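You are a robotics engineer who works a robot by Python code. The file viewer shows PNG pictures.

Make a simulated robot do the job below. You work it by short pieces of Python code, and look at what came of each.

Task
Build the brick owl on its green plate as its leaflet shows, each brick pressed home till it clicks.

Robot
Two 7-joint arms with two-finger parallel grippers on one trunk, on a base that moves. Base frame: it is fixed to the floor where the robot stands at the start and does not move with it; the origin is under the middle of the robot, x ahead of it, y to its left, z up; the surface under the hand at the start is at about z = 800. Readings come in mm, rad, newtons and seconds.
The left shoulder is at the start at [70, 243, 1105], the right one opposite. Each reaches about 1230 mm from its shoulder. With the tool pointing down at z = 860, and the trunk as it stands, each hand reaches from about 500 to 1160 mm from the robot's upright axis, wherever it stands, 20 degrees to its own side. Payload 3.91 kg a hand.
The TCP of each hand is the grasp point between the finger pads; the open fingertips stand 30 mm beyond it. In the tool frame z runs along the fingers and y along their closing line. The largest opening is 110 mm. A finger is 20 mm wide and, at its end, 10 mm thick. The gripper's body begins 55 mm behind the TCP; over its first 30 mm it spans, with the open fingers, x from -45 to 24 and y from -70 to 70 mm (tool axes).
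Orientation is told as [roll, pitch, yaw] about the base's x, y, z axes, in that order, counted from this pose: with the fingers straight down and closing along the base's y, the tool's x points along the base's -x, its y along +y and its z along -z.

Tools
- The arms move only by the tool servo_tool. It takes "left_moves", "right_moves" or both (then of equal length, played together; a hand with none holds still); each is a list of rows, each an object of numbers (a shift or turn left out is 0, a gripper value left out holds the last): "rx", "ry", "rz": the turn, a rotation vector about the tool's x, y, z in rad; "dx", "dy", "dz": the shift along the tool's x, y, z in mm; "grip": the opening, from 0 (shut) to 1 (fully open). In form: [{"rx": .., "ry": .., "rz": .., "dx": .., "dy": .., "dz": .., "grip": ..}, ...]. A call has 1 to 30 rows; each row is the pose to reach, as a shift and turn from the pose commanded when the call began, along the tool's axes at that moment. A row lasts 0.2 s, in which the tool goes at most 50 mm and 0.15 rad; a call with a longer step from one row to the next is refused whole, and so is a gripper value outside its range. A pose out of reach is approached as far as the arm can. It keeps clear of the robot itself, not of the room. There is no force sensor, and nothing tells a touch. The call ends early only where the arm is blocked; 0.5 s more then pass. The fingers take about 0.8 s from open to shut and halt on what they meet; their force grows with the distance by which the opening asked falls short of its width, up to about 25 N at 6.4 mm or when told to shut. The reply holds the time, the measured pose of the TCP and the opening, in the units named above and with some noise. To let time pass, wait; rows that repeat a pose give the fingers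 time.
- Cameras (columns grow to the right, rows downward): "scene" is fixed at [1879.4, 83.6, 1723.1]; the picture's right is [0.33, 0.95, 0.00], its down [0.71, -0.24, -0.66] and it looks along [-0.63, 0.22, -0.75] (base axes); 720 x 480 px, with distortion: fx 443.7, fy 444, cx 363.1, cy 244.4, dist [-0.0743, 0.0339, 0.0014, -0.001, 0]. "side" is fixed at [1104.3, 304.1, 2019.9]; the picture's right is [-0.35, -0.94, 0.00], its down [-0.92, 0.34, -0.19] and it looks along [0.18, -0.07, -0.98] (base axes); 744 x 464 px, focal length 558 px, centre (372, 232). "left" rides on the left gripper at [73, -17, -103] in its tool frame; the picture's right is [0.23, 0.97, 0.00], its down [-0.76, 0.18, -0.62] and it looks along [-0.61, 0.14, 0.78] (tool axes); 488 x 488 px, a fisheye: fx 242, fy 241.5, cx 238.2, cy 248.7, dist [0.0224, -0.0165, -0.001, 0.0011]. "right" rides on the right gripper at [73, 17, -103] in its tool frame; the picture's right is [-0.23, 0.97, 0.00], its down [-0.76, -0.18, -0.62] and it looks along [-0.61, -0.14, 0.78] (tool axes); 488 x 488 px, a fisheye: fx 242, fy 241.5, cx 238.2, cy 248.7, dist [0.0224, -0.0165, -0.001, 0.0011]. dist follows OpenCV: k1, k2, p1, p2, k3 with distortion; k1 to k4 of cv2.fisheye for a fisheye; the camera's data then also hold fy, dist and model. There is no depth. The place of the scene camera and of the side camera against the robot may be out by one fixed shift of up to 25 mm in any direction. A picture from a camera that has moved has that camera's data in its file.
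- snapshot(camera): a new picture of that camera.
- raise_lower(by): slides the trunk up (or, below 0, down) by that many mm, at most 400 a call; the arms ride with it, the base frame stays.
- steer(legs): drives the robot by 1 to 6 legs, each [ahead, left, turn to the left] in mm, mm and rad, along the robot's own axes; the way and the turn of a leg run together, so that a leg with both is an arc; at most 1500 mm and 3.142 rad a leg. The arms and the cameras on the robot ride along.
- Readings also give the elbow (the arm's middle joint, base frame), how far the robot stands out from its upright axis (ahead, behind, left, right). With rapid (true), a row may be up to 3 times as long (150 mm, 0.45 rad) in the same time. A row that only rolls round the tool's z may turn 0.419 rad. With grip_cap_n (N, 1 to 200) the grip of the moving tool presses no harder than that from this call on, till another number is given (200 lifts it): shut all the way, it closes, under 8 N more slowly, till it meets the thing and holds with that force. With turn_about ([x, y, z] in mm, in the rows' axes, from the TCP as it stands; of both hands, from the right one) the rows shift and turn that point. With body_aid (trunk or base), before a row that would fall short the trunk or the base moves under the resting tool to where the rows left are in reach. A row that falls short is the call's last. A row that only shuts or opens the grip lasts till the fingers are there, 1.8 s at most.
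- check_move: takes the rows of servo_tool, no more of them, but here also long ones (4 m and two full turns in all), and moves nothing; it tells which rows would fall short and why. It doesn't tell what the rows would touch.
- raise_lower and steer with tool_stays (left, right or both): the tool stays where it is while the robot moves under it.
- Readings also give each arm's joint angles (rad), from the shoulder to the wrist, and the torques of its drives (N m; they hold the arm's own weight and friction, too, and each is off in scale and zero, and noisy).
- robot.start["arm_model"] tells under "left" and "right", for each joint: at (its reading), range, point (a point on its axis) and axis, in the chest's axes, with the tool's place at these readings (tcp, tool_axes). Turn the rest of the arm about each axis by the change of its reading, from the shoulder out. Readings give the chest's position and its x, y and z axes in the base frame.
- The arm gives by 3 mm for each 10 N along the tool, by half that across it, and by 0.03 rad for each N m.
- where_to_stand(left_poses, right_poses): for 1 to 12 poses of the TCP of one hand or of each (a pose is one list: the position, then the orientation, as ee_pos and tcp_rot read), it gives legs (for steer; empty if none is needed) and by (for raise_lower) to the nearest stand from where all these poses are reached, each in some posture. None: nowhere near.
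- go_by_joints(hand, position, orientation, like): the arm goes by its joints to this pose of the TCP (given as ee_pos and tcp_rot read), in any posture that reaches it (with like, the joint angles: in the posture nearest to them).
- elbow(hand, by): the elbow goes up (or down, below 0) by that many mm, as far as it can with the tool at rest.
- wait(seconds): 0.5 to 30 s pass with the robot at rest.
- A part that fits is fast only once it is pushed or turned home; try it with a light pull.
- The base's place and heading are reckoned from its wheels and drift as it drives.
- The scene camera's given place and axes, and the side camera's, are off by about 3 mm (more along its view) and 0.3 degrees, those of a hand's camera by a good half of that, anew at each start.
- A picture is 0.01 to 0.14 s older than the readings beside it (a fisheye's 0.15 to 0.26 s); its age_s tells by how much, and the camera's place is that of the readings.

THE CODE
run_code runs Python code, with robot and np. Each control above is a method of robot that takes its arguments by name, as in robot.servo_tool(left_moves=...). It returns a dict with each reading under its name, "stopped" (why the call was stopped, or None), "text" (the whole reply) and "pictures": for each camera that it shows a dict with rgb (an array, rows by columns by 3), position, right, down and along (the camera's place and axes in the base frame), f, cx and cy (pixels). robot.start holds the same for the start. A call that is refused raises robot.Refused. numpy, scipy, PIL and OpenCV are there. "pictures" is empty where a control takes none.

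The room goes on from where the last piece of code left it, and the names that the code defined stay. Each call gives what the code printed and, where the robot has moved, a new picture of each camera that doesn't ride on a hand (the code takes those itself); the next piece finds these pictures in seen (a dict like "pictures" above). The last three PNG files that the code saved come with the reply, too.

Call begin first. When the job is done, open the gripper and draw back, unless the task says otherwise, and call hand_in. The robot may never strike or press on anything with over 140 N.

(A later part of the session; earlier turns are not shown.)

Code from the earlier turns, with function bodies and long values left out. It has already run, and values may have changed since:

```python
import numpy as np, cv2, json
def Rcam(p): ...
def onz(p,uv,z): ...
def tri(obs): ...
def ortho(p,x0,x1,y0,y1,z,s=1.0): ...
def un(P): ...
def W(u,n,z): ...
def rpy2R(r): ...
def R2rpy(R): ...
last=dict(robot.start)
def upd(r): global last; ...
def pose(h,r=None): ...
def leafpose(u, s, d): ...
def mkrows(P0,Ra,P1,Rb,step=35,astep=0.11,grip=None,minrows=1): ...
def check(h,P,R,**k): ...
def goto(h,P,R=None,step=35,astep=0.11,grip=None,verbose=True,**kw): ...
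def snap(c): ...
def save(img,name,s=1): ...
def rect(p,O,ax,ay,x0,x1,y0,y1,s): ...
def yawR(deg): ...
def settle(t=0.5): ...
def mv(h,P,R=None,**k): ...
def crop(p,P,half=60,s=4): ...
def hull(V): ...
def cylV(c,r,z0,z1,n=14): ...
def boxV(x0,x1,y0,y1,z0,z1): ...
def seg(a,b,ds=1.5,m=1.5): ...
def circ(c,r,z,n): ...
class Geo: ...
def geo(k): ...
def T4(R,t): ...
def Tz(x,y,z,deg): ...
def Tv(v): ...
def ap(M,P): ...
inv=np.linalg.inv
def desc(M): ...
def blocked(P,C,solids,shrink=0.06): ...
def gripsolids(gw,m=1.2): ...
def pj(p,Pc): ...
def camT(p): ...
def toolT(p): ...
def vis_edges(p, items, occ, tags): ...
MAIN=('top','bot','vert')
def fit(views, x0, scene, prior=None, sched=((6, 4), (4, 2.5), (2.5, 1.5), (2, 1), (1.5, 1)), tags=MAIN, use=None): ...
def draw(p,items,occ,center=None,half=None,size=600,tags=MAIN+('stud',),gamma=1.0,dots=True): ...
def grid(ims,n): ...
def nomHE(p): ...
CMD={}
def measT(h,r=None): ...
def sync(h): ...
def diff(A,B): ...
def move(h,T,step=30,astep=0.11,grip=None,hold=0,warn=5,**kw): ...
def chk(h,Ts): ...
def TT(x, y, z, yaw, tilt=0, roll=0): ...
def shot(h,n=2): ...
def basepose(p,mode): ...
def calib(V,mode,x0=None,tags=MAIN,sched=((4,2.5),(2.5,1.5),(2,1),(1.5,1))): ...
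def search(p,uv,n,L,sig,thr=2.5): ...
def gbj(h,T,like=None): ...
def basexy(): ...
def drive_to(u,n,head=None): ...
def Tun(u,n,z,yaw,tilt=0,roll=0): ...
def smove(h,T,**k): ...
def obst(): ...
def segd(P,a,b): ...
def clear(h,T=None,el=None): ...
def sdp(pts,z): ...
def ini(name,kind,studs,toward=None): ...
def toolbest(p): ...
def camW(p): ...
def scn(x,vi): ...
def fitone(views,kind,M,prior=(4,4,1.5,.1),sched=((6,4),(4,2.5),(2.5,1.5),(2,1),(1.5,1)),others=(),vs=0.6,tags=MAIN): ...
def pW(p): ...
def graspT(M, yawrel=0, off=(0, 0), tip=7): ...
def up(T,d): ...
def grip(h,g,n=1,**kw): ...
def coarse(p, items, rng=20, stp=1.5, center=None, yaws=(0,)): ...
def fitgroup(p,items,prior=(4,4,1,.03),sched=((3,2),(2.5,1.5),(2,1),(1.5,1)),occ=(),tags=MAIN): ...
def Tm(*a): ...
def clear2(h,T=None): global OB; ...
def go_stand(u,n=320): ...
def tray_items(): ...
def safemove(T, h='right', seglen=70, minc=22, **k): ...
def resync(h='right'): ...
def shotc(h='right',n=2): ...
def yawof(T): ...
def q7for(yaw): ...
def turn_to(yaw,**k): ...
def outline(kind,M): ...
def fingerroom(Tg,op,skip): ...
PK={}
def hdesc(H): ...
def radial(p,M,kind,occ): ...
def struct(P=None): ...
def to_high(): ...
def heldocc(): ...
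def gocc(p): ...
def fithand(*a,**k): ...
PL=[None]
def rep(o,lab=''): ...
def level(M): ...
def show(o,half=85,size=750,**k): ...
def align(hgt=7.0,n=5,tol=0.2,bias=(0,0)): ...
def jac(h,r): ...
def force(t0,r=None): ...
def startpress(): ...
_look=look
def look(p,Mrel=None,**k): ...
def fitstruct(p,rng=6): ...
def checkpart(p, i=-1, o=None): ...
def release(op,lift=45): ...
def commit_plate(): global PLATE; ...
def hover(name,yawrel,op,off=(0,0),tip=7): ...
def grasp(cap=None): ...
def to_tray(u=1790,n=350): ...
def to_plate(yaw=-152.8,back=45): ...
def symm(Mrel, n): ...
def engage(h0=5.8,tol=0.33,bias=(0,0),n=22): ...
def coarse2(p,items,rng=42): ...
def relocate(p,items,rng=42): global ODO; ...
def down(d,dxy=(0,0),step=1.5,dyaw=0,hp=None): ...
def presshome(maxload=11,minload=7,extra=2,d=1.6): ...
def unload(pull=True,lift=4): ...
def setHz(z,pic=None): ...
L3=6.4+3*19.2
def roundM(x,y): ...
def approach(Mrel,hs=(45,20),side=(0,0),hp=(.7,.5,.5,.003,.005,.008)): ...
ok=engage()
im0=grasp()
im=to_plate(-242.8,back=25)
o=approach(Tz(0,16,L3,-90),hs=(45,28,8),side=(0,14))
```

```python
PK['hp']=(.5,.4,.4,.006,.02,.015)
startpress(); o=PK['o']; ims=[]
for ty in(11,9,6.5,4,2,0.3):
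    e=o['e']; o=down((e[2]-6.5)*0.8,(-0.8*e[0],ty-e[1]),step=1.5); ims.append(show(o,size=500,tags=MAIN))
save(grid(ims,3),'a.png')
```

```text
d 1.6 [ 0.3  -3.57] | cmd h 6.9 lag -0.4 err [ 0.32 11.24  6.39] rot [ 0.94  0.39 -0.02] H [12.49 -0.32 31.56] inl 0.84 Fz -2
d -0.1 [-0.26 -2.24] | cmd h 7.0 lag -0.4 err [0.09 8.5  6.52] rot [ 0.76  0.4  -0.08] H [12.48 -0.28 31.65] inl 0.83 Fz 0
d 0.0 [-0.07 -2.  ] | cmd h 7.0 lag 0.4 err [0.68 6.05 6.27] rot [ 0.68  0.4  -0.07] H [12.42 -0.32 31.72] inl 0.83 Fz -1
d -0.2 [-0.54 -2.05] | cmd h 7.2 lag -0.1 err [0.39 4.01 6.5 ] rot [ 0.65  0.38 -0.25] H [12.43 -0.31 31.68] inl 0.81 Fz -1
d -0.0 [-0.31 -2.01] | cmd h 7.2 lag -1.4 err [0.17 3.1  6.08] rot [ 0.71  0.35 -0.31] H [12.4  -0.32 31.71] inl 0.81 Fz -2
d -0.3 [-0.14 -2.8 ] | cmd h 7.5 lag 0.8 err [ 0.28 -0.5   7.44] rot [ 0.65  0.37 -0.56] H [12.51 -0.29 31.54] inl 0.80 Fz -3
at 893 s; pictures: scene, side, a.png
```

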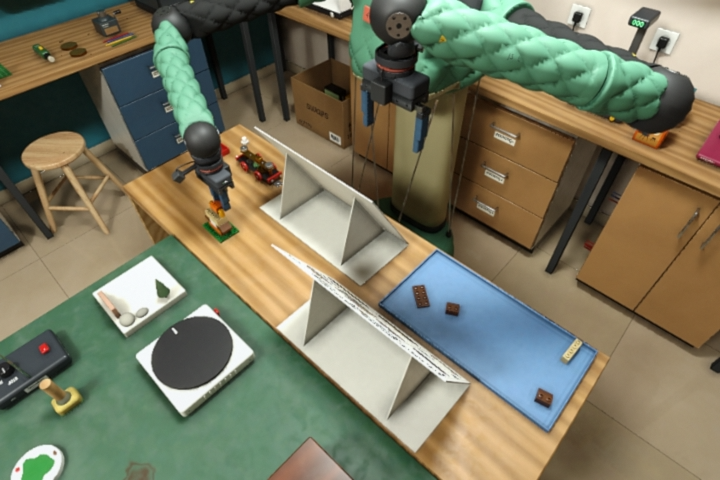

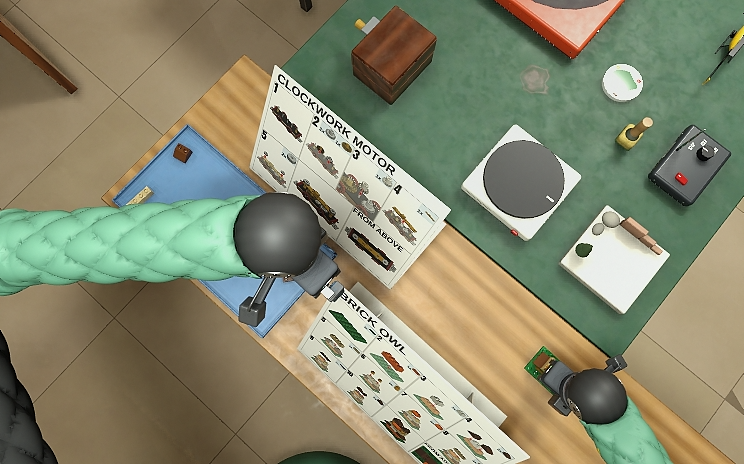

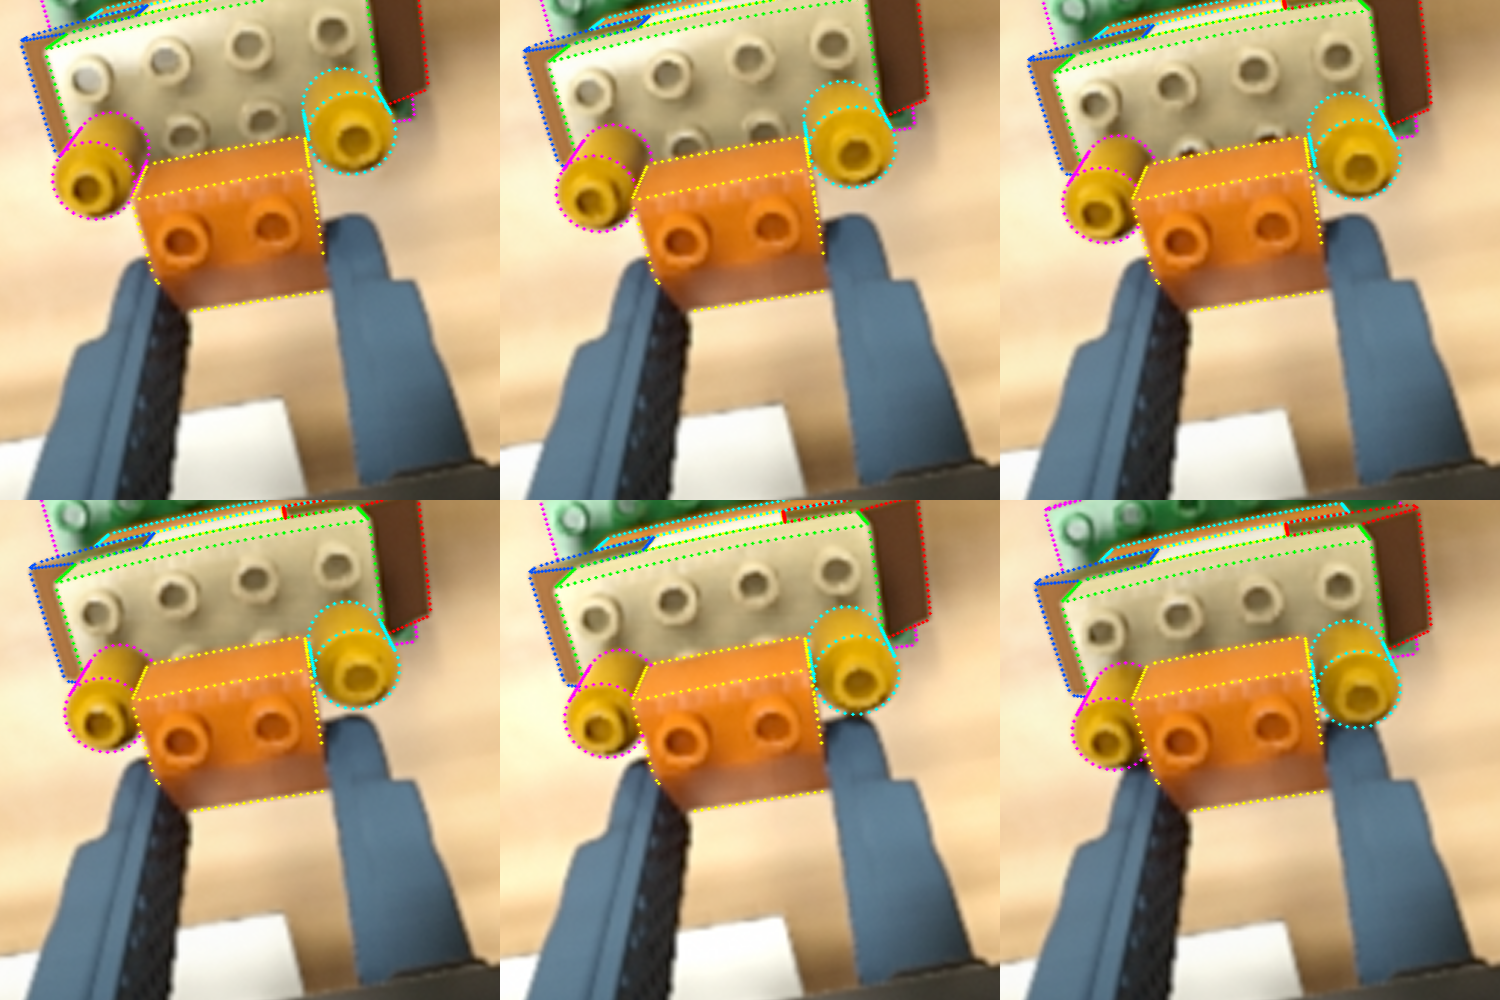

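```python
PK['H']=PK['o']['H']
ok=engage(h0=6.0); print(ok)
save(show(PK['o']),'a.png')
```

```text
align err(plate axes) [0.37 1.13 6.34] rot [ 0.22  0.05 -0.02] | H [12.49 -0.29 31.57] | inl 0.81 plate [761.82  -5.24 800.41]
d 0.6 [-0.16 -0.47] | cmd h 5.7 lag -0.0 err [ 0.33 -0.27  5.57] rot [ 0.3   0.15 -0.05] H [12.52 -0.26 31.53] inl 0.82 Fz -3
d 0.6 [-0.23  0.19] | cmd h 5.2 lag 0.2 err [0.06 0.08 5.14] rot [ 0.37  0.14 -0.15] H [12.51 -0.25 31.54] inl 0.82 Fz -2
d 0.7 [0. 0.] | cmd h 4.5 lag 0.4 err [ 0.34 -0.18  4.6 ] rot [ 0.34  0.18 -0.1 ] H [12.5  -0.27 31.56] inl 0.81 Fz -3
d 0.0 [-0.24  0.12] | cmd h 4.5 lag 0.4 err [ 0.28 -0.21  4.63] rot [ 0.35  0.19 -0.16] H [12.49 -0.28 31.57] inl 0.80 Fz -3
d 0.0 [-0.2   0.15] | cmd h 4.5 lag 0.4 err [ 0.28 -0.21  4.62] rot [ 0.33  0.19 -0.11] H [12.5  -0.27 31.56] inl 0.80 Fz -2
d 0.0 [-0.19  0.15] | cmd h 4.5 lag -0.4 err [0.05 0.48 4.74] rot [ 0.41  0.12 -0.15] H [12.48 -0.27 31.6 ] inl 0.81 Fz -0
d 0.0 [-0.04 -0.34] | cmd h 4.5 lag -0.4 err [0.17 0.47 4.68] rot [ 0.31  0.13 -0.24] H [12.47 -0.29 31.6 ] inl 0.80 Fz -0
d 0.0 [-0.12 -0.33] | cmd h 4.5 lag -0.4 err [0.13 0.46 4.71] rot [ 0.29  0.13 -0.24] H [12.5  -0.28 31.58] inl 0.81 Fz -2
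d 0.0 [-0.09 -0.32] | cmd h 4.5 lag 0.2 err [ 0.11 -0.53  5.26] rot [ 0.35  0.12 -0.46] H [12.51 -0.29 31.56] inl 0.81 Fz -1
d 0.0 [-0.08  0.37] | cmd h 4.5 lag 0.9 err [0.68 0.29 4.34] rot [ 0.06 -0.08  0.28] H [12.51 -0.26 31.52] inl 0.81 Fz 1
d 0.0 [-0.46 -0.2 ] | cmd h 4.5 lag 0.9 err [0.6  0.24 4.42] rot [ 0.07 -0.09  0.27] H [12.53 -0.25 31.51] inl 0.80 Fz -0
d 0.0 [-0.42 -0.17] | cmd h 4.5 lag 0.7 err [ 0.29 -0.32  4.9 ] rot [ 0.1  -0.14  0.09] H [12.5  -0.3  31.56] inl 0.81 Fz -2
d 0.0 [-0.2   0.23] | cmd h 4.5 lag 0.7 err [ 0.27 -0.3   4.94] rot [ 0.06 -0.13  0.08] H [12.51 -0.29 31.55] inl 0.82 Fz -3
d 0.0 [-0.19  0.21] | cmd h 4.5 lag 0.7 err [ 0.28 -0.31  4.99] rot [ 0.02 -0.16  0.06] H [12.5  -0.31 31.58] inl 0.82 Fz -0
d 0.0 [-0.2   0.21] | cmd h 4.5 lag 0.3 err [0.04 0.06 4.45] rot [ 0.15 -0.21  0.13] H [12.49 -0.31 31.59] inl 0.79 Fz -2
d 0.7 [0. 0.] | cmd h 3.8 lag 1.0 err [0.03 0.09 4.42] rot [ 0.08 -0.21  0.11] H [12.48 -0.31 31.59] inl 0.79 Fz 1
d 0.7 [0. 0.] | cmd h 3.1 lag 0.6 err [0.26 0.06 3.44] rot [ 0.09 -0.18 -0.01] H [12.5  -0.3  31.56] inl 0.80 Fz -2
d 1.2 [0. 0.] | cmd h 1.9 lag 0.5 err [0.47 0.55 2.34] rot [ 0.13 -0.15 -0.42] H [12.48 -0.27 31.6 ] inl 0.82 Fz -0
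d 0.0 [-0.33 -0.38] | cmd h 1.9 lag 0.5 err [0.5  0.58 2.3 ] rot [ 0.14 -0.17 -0.43] H [12.47 -0.28 31.62] inl 0.82 Fz 1
d 0.0 [-0.33 -0.38] | cmd h 1.9 lag 0.5 err [0.55 0.52 2.39] rot [ 0.23 -0.09 -0.5 ] H [12.49 -0.29 31.59] inl 0.82 Fz -1
d 0.0 [-0.36 -0.35] | cmd h 1.9 lag 1.0 err [0.55 0.48 2.37] rot [ 0.03 -0.04 -0.41] H [12.47 -0.3  31.62] inl 0.80 Fz -1
d 0.0 [-0.38 -0.33] | cmd h 1.9 lag 0.6 err [0.54 0.59 2.33] rot [ 0.23 -0.06 -0.57] H [12.47 -0.29 31.62] inl 0.80 Fz -3
False
at 916 s; pictures: scene, side, a.png
```

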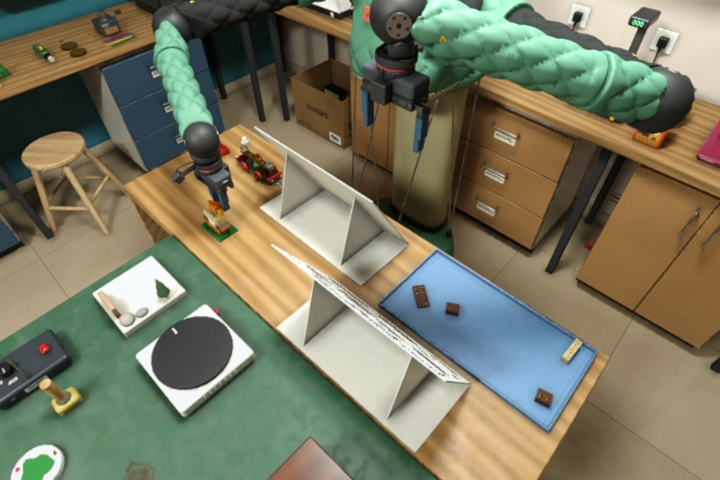

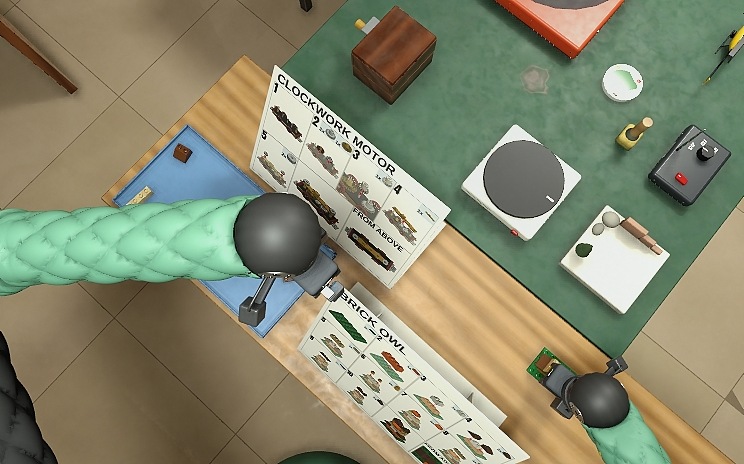

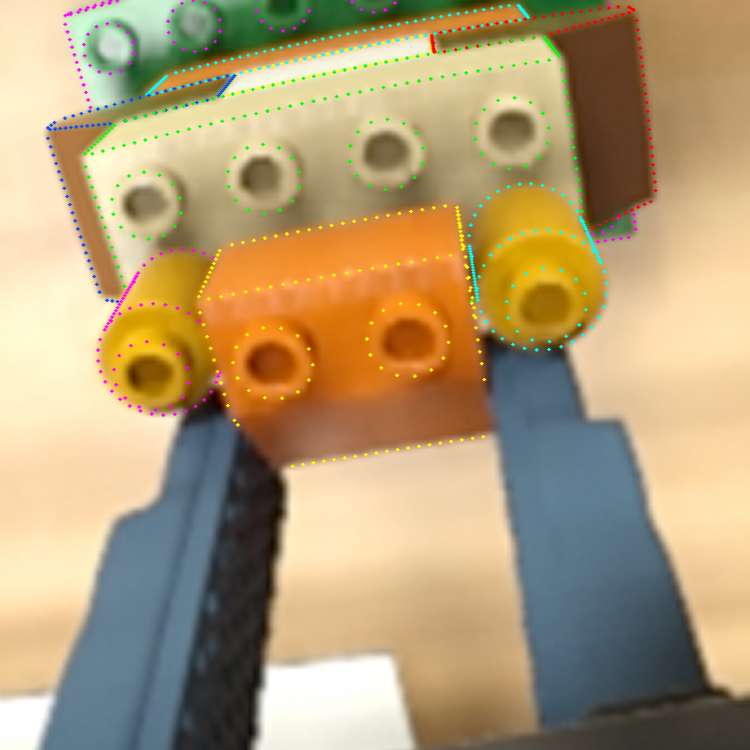

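```python
for i in range(6):
    o=down(1.1)
    if abs(o['er'][0])>3 or (o['e'][2]-o['hc'])>4.5: break
save(show(PK['o']),'a.png')
```

```text
d 1.1 [0. 0.] | cmd h 0.8 lag 1.3 err [0.57 0.58 1.95] rot [ 0.13 -0.05 -0.59] H [12.47 -0.3  31.63] inl 0.82 Fz 3
d 1.1 [0. 0.] | cmd h -0.3 lag 0.6 err [0.55 0.56 1.34] rot [ 0.04 -0.04 -0.55] H [12.48 -0.29 31.61] inl 0.80 Fz 3
d 1.1 [0. 0.] | cmd h -1.4 lag 1.2 err [0.52 0.54 0.45] rot [ 0.05 -0.1  -0.5 ] H [12.48 -0.29 31.61] inl 0.81 Fz 4
d 1.1 [0. 0.] | cmd h -2.5 lag 1.1 err [ 0.51  0.61 -0.38] rot [ 0.02 -0.09 -0.51] H [12.42 -0.29 31.66] inl 0.79 Fz 4
d 1.1 [0. 0.] | cmd h -3.6 lag 2.6 err [ 0.49  0.64 -1.  ] rot [-0.21 -0.2  -0.63] H [12.43 -0.32 31.62] inl 0.80 Fz 3
d 1.1 [0. 0.] | cmd h -4.7 lag 3.7 err [ 0.49  0.65 -1.02] rot [-0.26 -0.26 -0.6 ] H [12.41 -0.34 31.64] inl 0.80 Fz 4
at 921 s; pictures: scene, side, a.png
```

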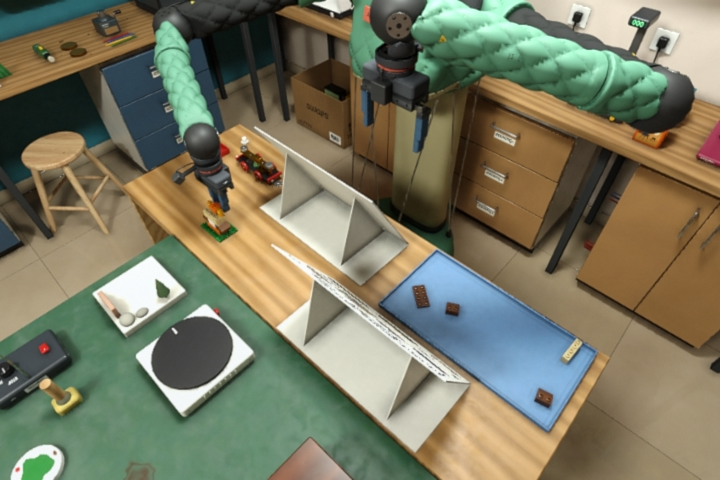

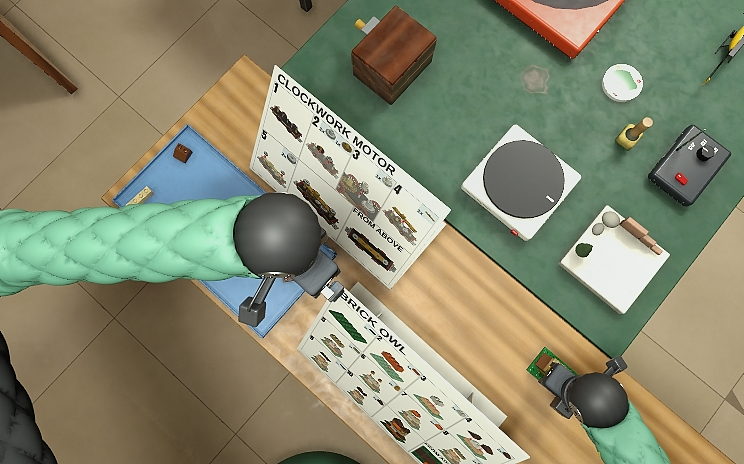

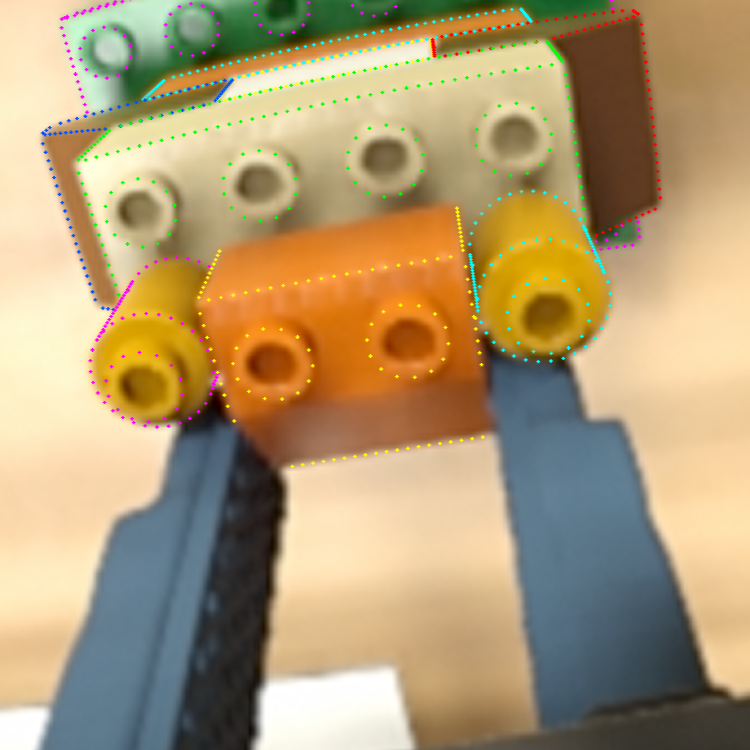

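```python
unload(pull=False)
im=release(42)
def toppress(x,y,ztop,depth,yawrel=90,back=30):
    # shut fingertips on the studs at (x,y) of the plate frame; ztop = height of the stud tops over the table
    PL[0][2,3]=800.3
    T=PL[0]@T4(yawR(yawrel),[x,y,ztop+30])
    grip('right',0); safemove(up(T,14),step=12); p=shotc(); o=fitstruct(p,2); PL[0][2,3]=800.3; T=PL[0]@T4(yawR(yawrel),[x,y,ztop+30])
    move('right',up(T,3),step=4); t0=np.mean([settle()['right_joint torques'] for i in range(2)],0)
    d=0
    while d<depth-1e-6:
        d=min(depth,d+3); move('right',up(T,-d),step=1.5,warn=30); p=shot('right',1)
        o=_look(p,held=False); tip=ap(inv(o['S']),[0,0,30])
        print('press %.1f lag %.1f'%(d,measT('right')[2,3]-CMD['right'][2,3]),'tip in plate frame',tip,'expected z %.1f'%ztop,'Fz %.0f'%force(t0)[2],'inl %.2f'%o['inf']['inl'])
    move('right',up(T,2),step=3,warn=30); move('right',up(T,back),step=10)
    return draw(p,*o['scn'],size=750,gamma=.75,tags=MAIN)
im2=toppress(0,8,L3+19.2+4.3,6)
grip('right',0.6); p=shotc(n=3); o=fitstruct(p,3); S=checkpart(p,-1,o); commit_plate()
save(np.hstack([im2,draw(p,*S,size=750,gamma=.75,tags=MAIN)]),'a.png')
```

```text
d -3.4 [0. 0.] | cmd h -1.3 lag 0.4 err [ 0.51  0.68 -1.  ] rot [-0.06 -0.17 -0.6 ] H [12.41 -0.31 31.65] inl 0.80 Fz 0
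plate [757.95 -7.92 799.82] rpy[0.00 0.00 18.95] inl 0.83
part slope off [ 0.07  0.15 -0.08] inl 0.83
press 3.0 lag 2.1 tip in plate frame [ 0.05  8.18 87.04] expected z 87.5 Fz 4 inl 0.78
press 6.0 lag 5.1 tip in plate frame [ 0.06  8.17 87.  ] expected z 87.5 Fz 9 inl 0.79
part slope off [-0.09  0.05 -0.02] inl 0.80
at 935 s; pictures: scene, side, a.png
```

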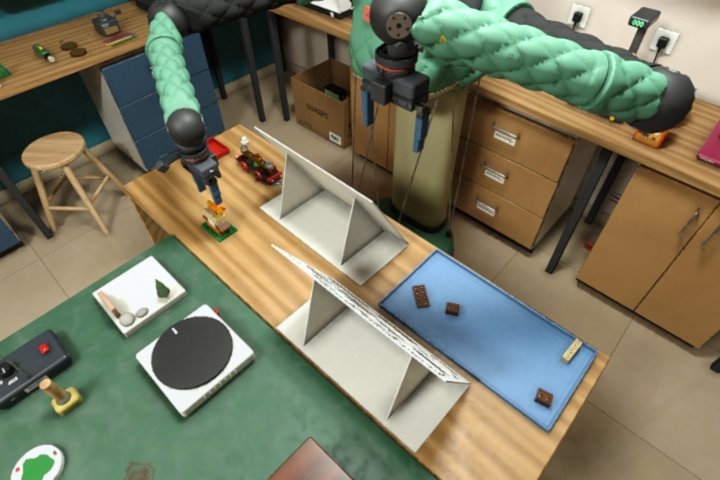

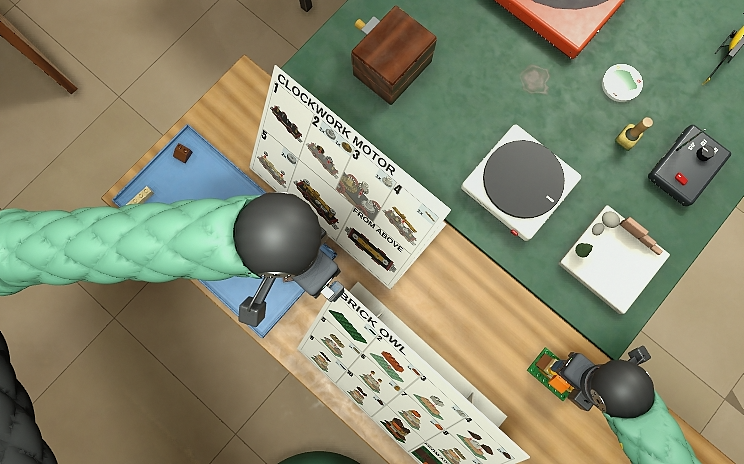

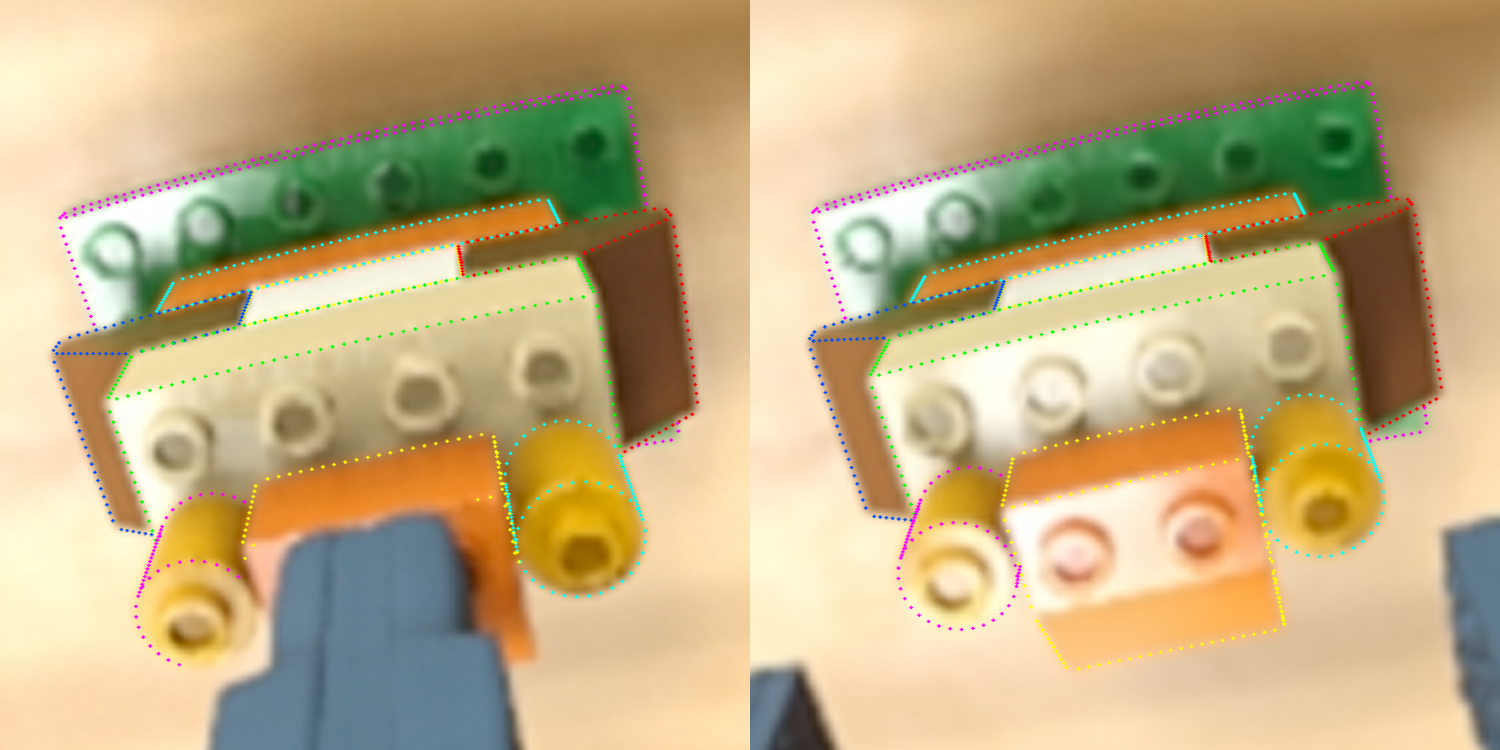

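```python
im=to_tray()
save(np.hstack([im,hover('tan14',90,76,tip=10.3)]),'b.png')
```

```text
base [1758.97  268.33] -72.48
{'fore': 151, 'wrist': 161, 'body': 141, 'cam': 254, 'fing': 137}
relocate: shift [-2.54 17.96  0.  ] dz -1.5 yaw -0.24 inl 0.86
q7 (np.float64(-66.74256277518734), np.float64(-0.35212252835397684)) room {'rim': np.float64(-9.5)}
{'fore': 96, 'wrist': 230, 'body': 192, 'cam': 294, 'fing': 199}
hover fit [1536.75 583.79 804.21] rpy[0.00 0.00 104.66] moved [ 0.69 -2.11 -0.09] inl 0.87
room {'rim': np.float64(-7.2)}
at 967 s; pictures: scene, side, b.png
```

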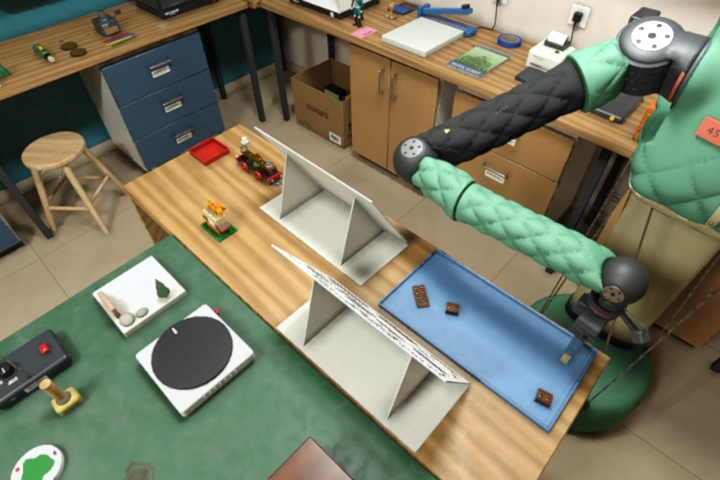

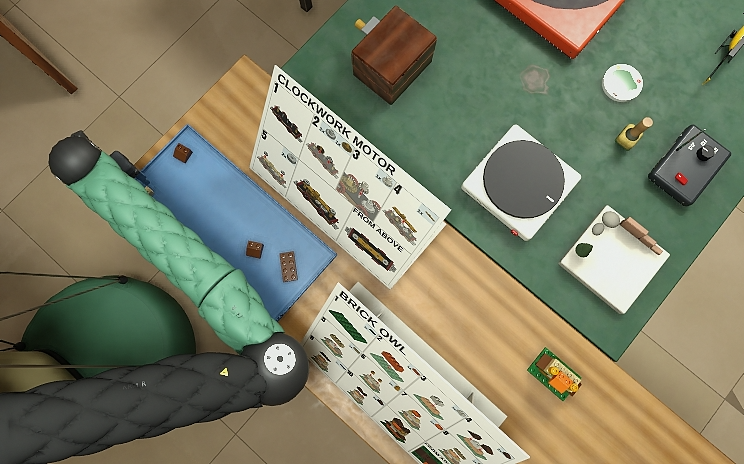

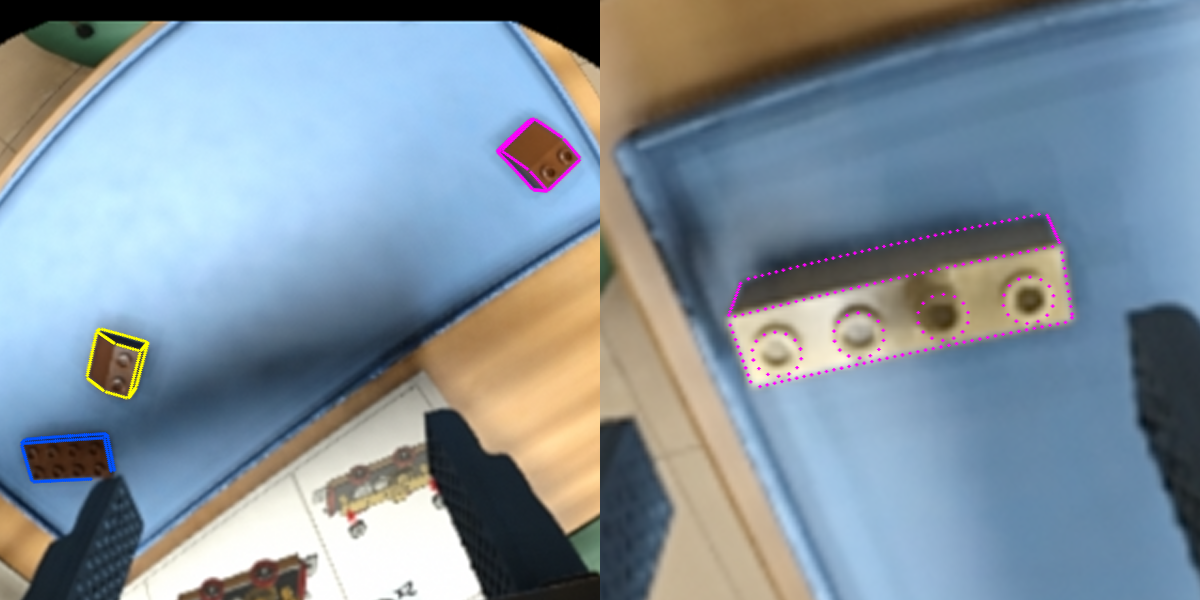

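```python
im0=grasp(); save(im0,'a.png')
im=to_plate(-242.8,back=25)
o=approach(symm(Tz(0,-8,L3,0),2),hs=(45,28,14),side=(0,-2.2)); save(np.hstack([im,show(o)]),'b.png')
```

```text
pre fit moved [-0.11 -0.38 -0.5 ] inl 0.83
at grasp [0.07 0.1  1.  ]
open   pos [-0.26 -0.15 40.83] rot(deg, tool axes) [ 0.01 -0.03  0.36] inl 0.83
width 62.6
lifted pos [-0.1  -0.36 40.96] rot(deg, tool axes) [ 0.04 -0.02  0.12] inl 0.90 width 62.6
base [838.8  404.76] -70.70
{'fore': 143, 'wrist': 93, 'body': 89, 'cam': 188, 'fing': 139} q [1.487, 0.576, -1.593, 1.812, -1.667, 1.518, 1.269] elbow [[ 248.76  -47.82 1242.4 ]]
relocate: shift [-15.99 -13.83   0.  ] dz 0.2 yaw -1.01 inl 0.74
h45 err(plate axes) [-0.41 -2.59 44.26] rot [-0.07  0.06  0.31] | H [-0.11 -0.48 41.03] | inl 0.81 plate [738.09  -1.12 800.32]
h28 err(plate axes) [-0.17 -3.32 28.08] rot [ 0.02  0.11 -0.15] | H [-0.08 -0.46 40.94] | inl 0.83 plate [738.29  -0.85 800.47]
h14 err(plate axes) [ 0.44 -1.41 14.63] rot [-0.03  0.11 -0.25] | H [ 0.02 -0.45 40.95] | inl 0.85 plate [737.86  -1.8  799.67]
at 1003 s; pictures: scene, side, a.png, b.png
```

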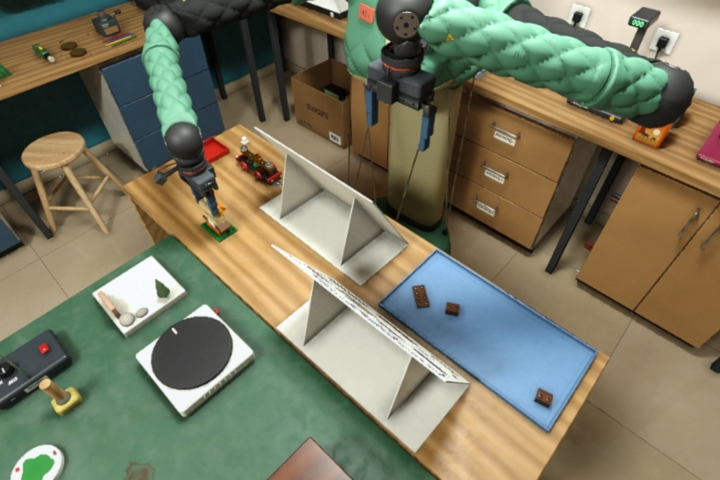

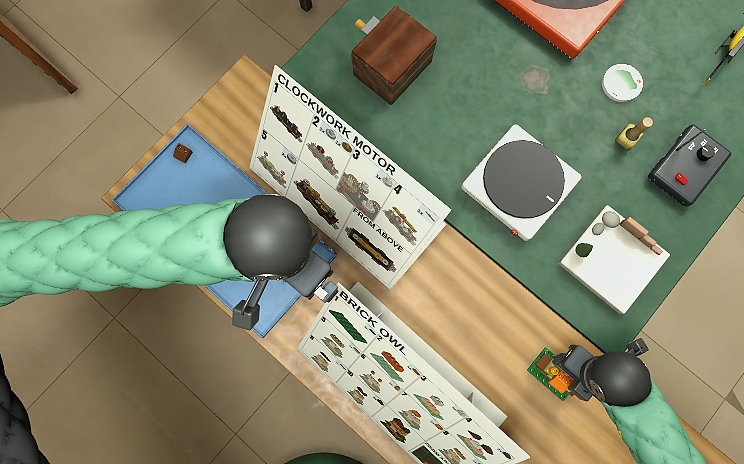

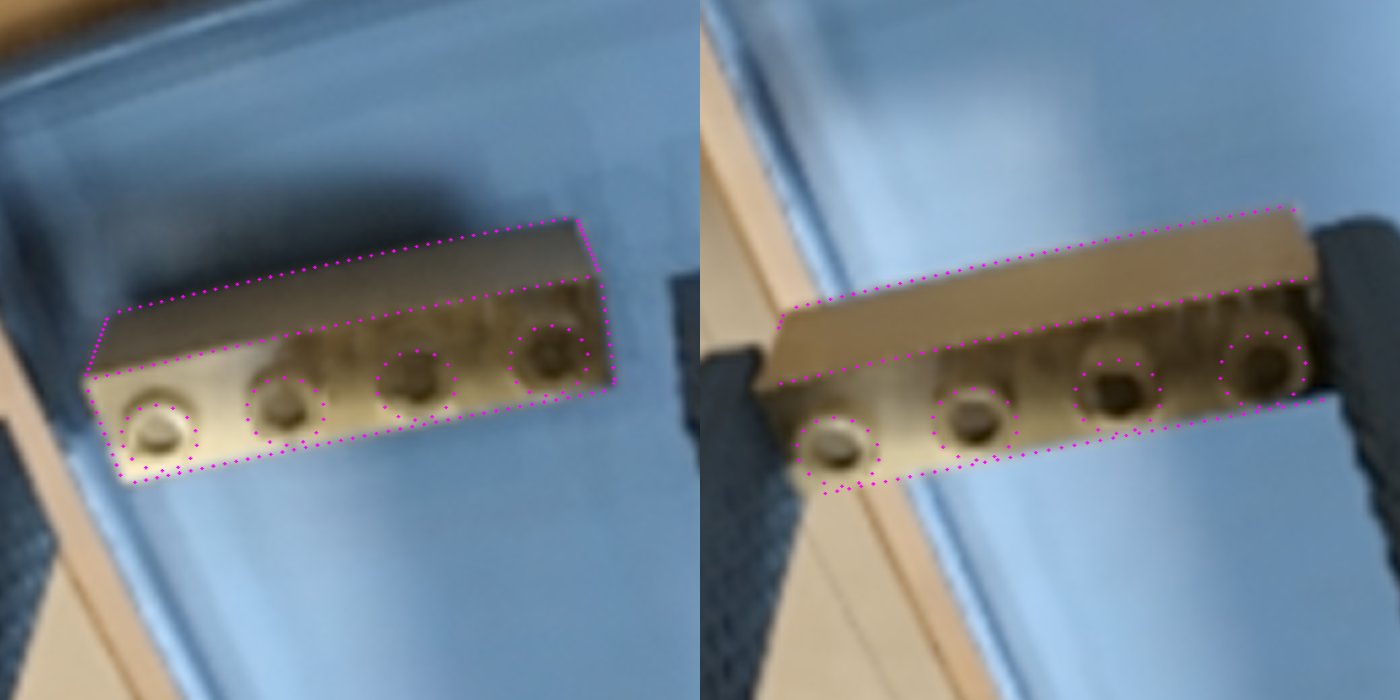

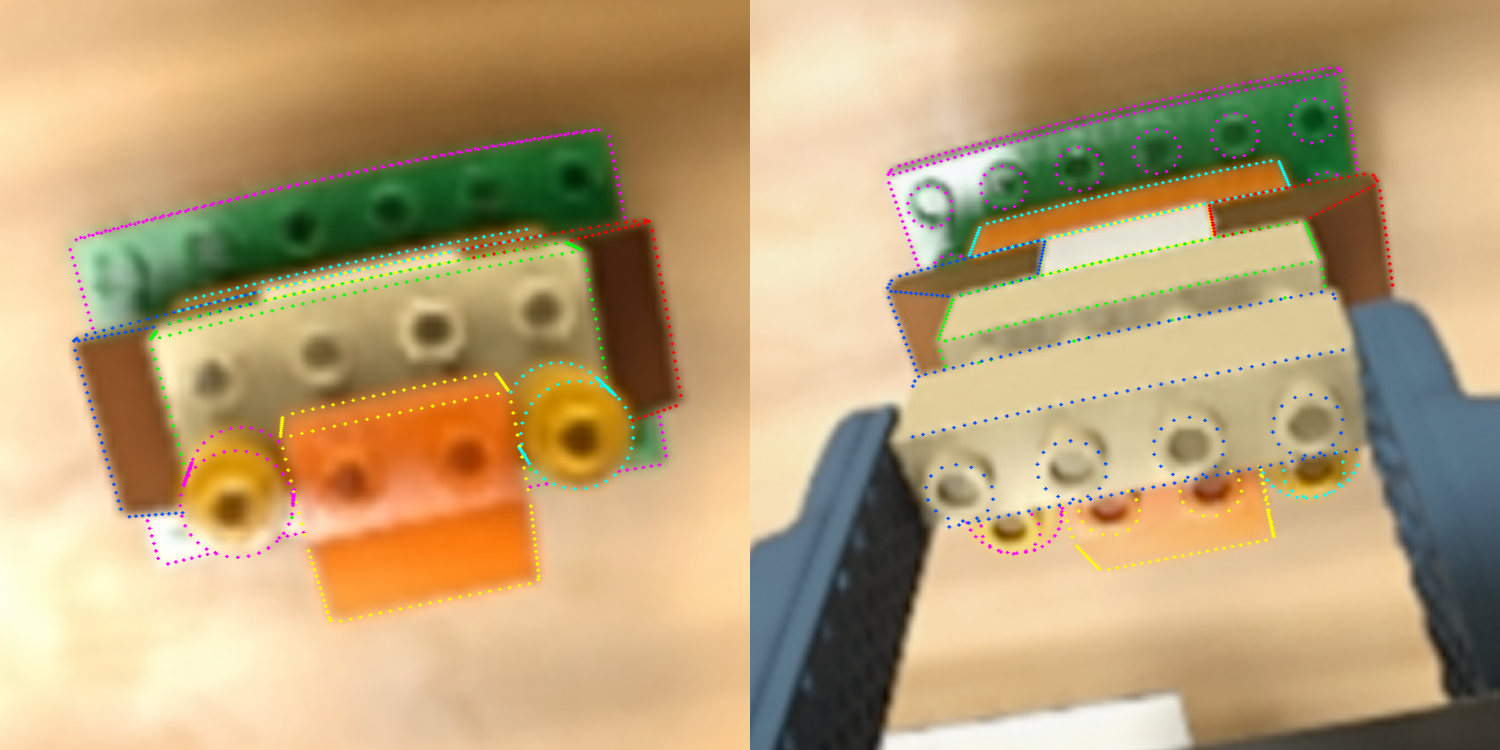

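```python
def engage(h0=5.8,tol=0.33,bias=(0,0),n=26):
    o=align(h0,n=1); startpress(); o['lag']=0; o['hc']=o['e'][2]
    for i in range(n):
        e=o['e'][:2]-bias; h=o['e'][2]; L=np.hypot(*e); load=h-o['hc']; yw=0 if PK['kind']=='round' else o['er'][2]
        if L>tol and not((h<3.3 and L<0.7) or (h<2.7 and L<1.1)):
            d=-e*0.7; d*=min(1,(0.5 if L<1.2 else 1.0)/np.linalg.norm(d))
            dz=-(load-0.4) if (load>1.2 and h<4.9) else (min(0.6,h-5.0) if h>5.3 else 0)
            o=down(dz,d,dyaw=-0.7*yw if abs(yw)>0.4 else 0)
        elif load>2.2: return True
        else: o=down(0.7 if h>3.6 else 1.2,dyaw=-0.7*yw if (abs(yw)>0.5 and h>4.5) else 0)
    return False
setHz(40.5,PK['o']['p']); PK['hp']=(.4,.3,.3,.004,.01,.006)
ok=engage(); print(ok)
if ok: print('home',presshome(10,7.5,d=1.4))
save(show(PK['o']),'a.png')
```

```text
pos [ 0.26 -0.38 40.5 ] rot(deg, tool axes) [ 0.06 -0.01 -0.  ] 0.7439613526570048
align err(plate axes) [-0.54 -0.83  5.55] rot [ 0.07  0.1  -0.12] | H [-0.02 -0.44 40.81] | inl 0.86 plate [738.13  -1.11 800.02]
d 0.6 [0.27 0.42] | cmd h 5.0 lag -0.1 err [ 0.01 -0.15  4.57] rot [ 0.13  0.15 -0.15] H [ 0.13 -0.41 40.58] inl 0.84 Fz -2
d 0.7 [0. 0.] | cmd h 4.3 lag 0.7 err [-0.12 -0.17  4.69] rot [ 0.14  0.11 -0.1 ] H [ 0.14 -0.4  40.6 ] inl 0.84 Fz -1
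d 0.7 [0. 0.] | cmd h 3.6 lag 0.1 err [0.27 0.29 3.08] rot [0.37 0.15 0.32] H [ 0.04 -0.42 40.61] inl 0.86 Fz -2
d 1.2 [0. 0.] | cmd h 2.4 lag 0.8 err [0.32 0.45 2.51] rot [0.45 0.18 0.02] H [ 0.02 -0.42 40.61] inl 0.86 Fz 0
d 1.2 [0. 0.] | cmd h 1.2 lag 2.0 err [0.26 0.46 2.53] rot [ 0.37  0.08 -0.02] H [ 0.01 -0.42 40.6 ] inl 0.86 Fz 1
d 1.2 [0. 0.] | cmd h 0.0 lag 3.3 err [0.33 0.5  2.24] rot [ 0.48  0.2  -0.02] H [-0.03 -0.42 40.62] inl 0.86 Fz 3
True
d 1.4 [0. 0.] | cmd h -1.4 lag 4.4 err [0.32 0.57 1.93] rot [ 0.42  0.18 -0.02] H [-0.06 -0.43 40.63] inl 0.86 Fz 6
d 1.4 [0. 0.] | cmd h -2.8 lag 4.5 err [0.23 0.07 0.49] rot [-0.42  0.1   0.09] H [ 0.39 -0.37 40.51] inl 0.82 Fz 4
d 1.4 [0. 0.] | cmd h -4.2 lag 4.1 err [ 0.26 -0.32 -0.57] rot [-1.1   0.15 -0.  ] H [ 0.79 -0.35 40.5 ] inl 0.81 Fz 6
d 1.4 [0. 0.] | cmd h -5.6 lag 5.5 err [ 0.27 -0.37 -0.57] rot [-1.12  0.12 -0.03] H [ 0.82 -0.35 40.49] inl 0.82 Fz 9
d 1.4 [0. 0.] | cmd h -7.0 lag 6.8 err [ 0.26 -0.38 -0.6 ] rot [-1.04  0.06 -0.01] H [ 0.82 -0.35 40.49] inl 0.83 Fz 11
d 1.4 [0. 0.] | cmd h -8.4 lag 8.1 err [ 0.28 -0.34 -0.67] rot [-1.04 -0.04 -0.05] H [ 0.79 -0.34 40.5 ] inl 0.83 Fz 13
home True
at 1016 s; pictures: scene, side, a.png
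```

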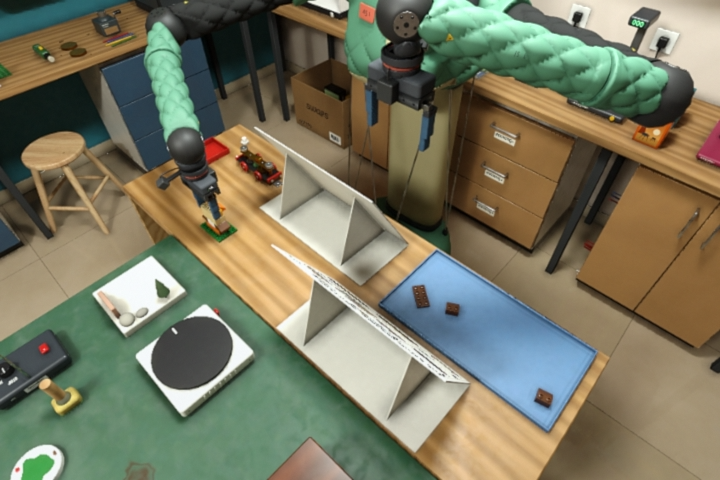

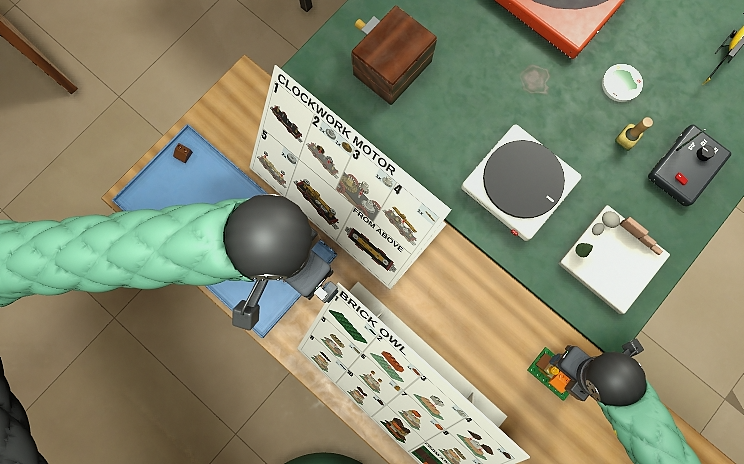

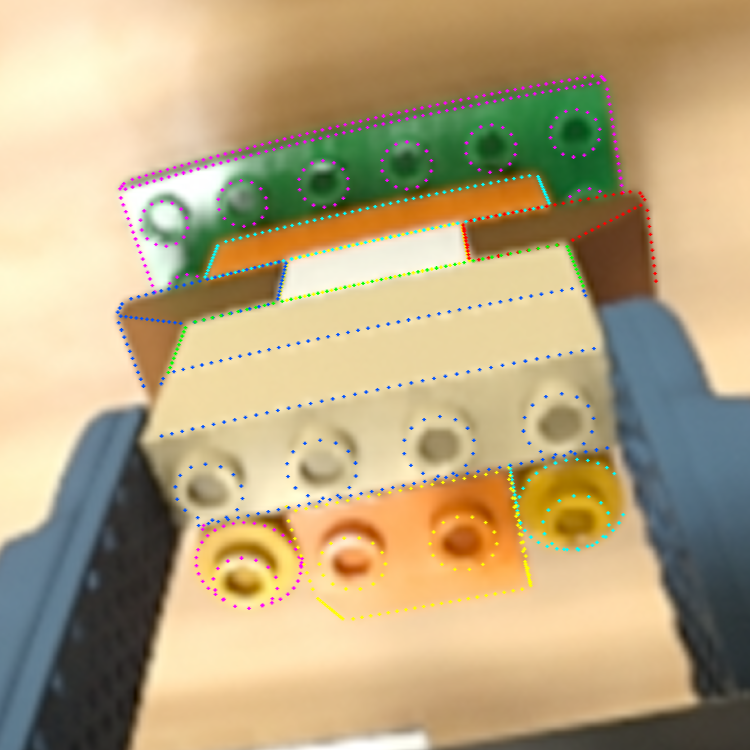

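```python
unload()
save(release(74),'a.png'); commit_plate()
im=to_tray(1840,350)
save(np.hstack([im,hover('brown',90,76,tip=1.6)]),'b.png'); print(un(last['right_elbow']))
```

```text
d -7.8 [0. 0.] | cmd h -0.6 lag 0.5 err [ 0.3  -0.33 -0.69] rot [-1.11  0.   -0.04] H [ 0.8  -0.36 40.48] inl 0.85 Fz 2
d -4.0 [0. 0.] | cmd h 3.4 lag 0.2 err [ 0.34 -0.39 -0.59] rot [-1.03  0.09  0.09] H [ 0.78 -0.37 40.48] inl 0.84 Fz -0
pull: plate z 800.8 -> 803.9, gap -0.69 -> -0.59
d 4.3 [0. 0.] | cmd h -0.9 lag 1.4 err [ 0.3  -0.39 -0.79] rot [-0.94 -0.02 -0.02] H [ 0.79 -0.36 40.48] inl 0.85 Fz -1
plate [737.67 -2.23 800.73] rpy[0.00 0.00 18.12] inl 0.73
part b14 off [ 0.03  0.03 -0.79] inl 0.74
base [1834.06  241.64] -73.57
{'fore': 180, 'wrist': 162, 'body': 142, 'cam': 255, 'fing': 139}
relocate: shift [ 9.63 14.91 -0.  ] dz -2.3 yaw -0.04 inl 0.84
q7 (np.float64(-12.19756424399148), np.float64(-1.4311123432188155)) room {'rim': np.float64(14.7)}
{'fore': 61, 'wrist': 79, 'body': 38, 'cam': 144, 'fing': 79}
hover fit [1235.52 368.26 804.77] rpy[0.00 0.00 157.66] moved [-0.06  1.39  0.47] inl 0.97
room {'rim': np.float64(14.9)}
[[1048.47  168.46 1213.2 ]]
at 1056 s; pictures: scene, side, a.png, b.png
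```

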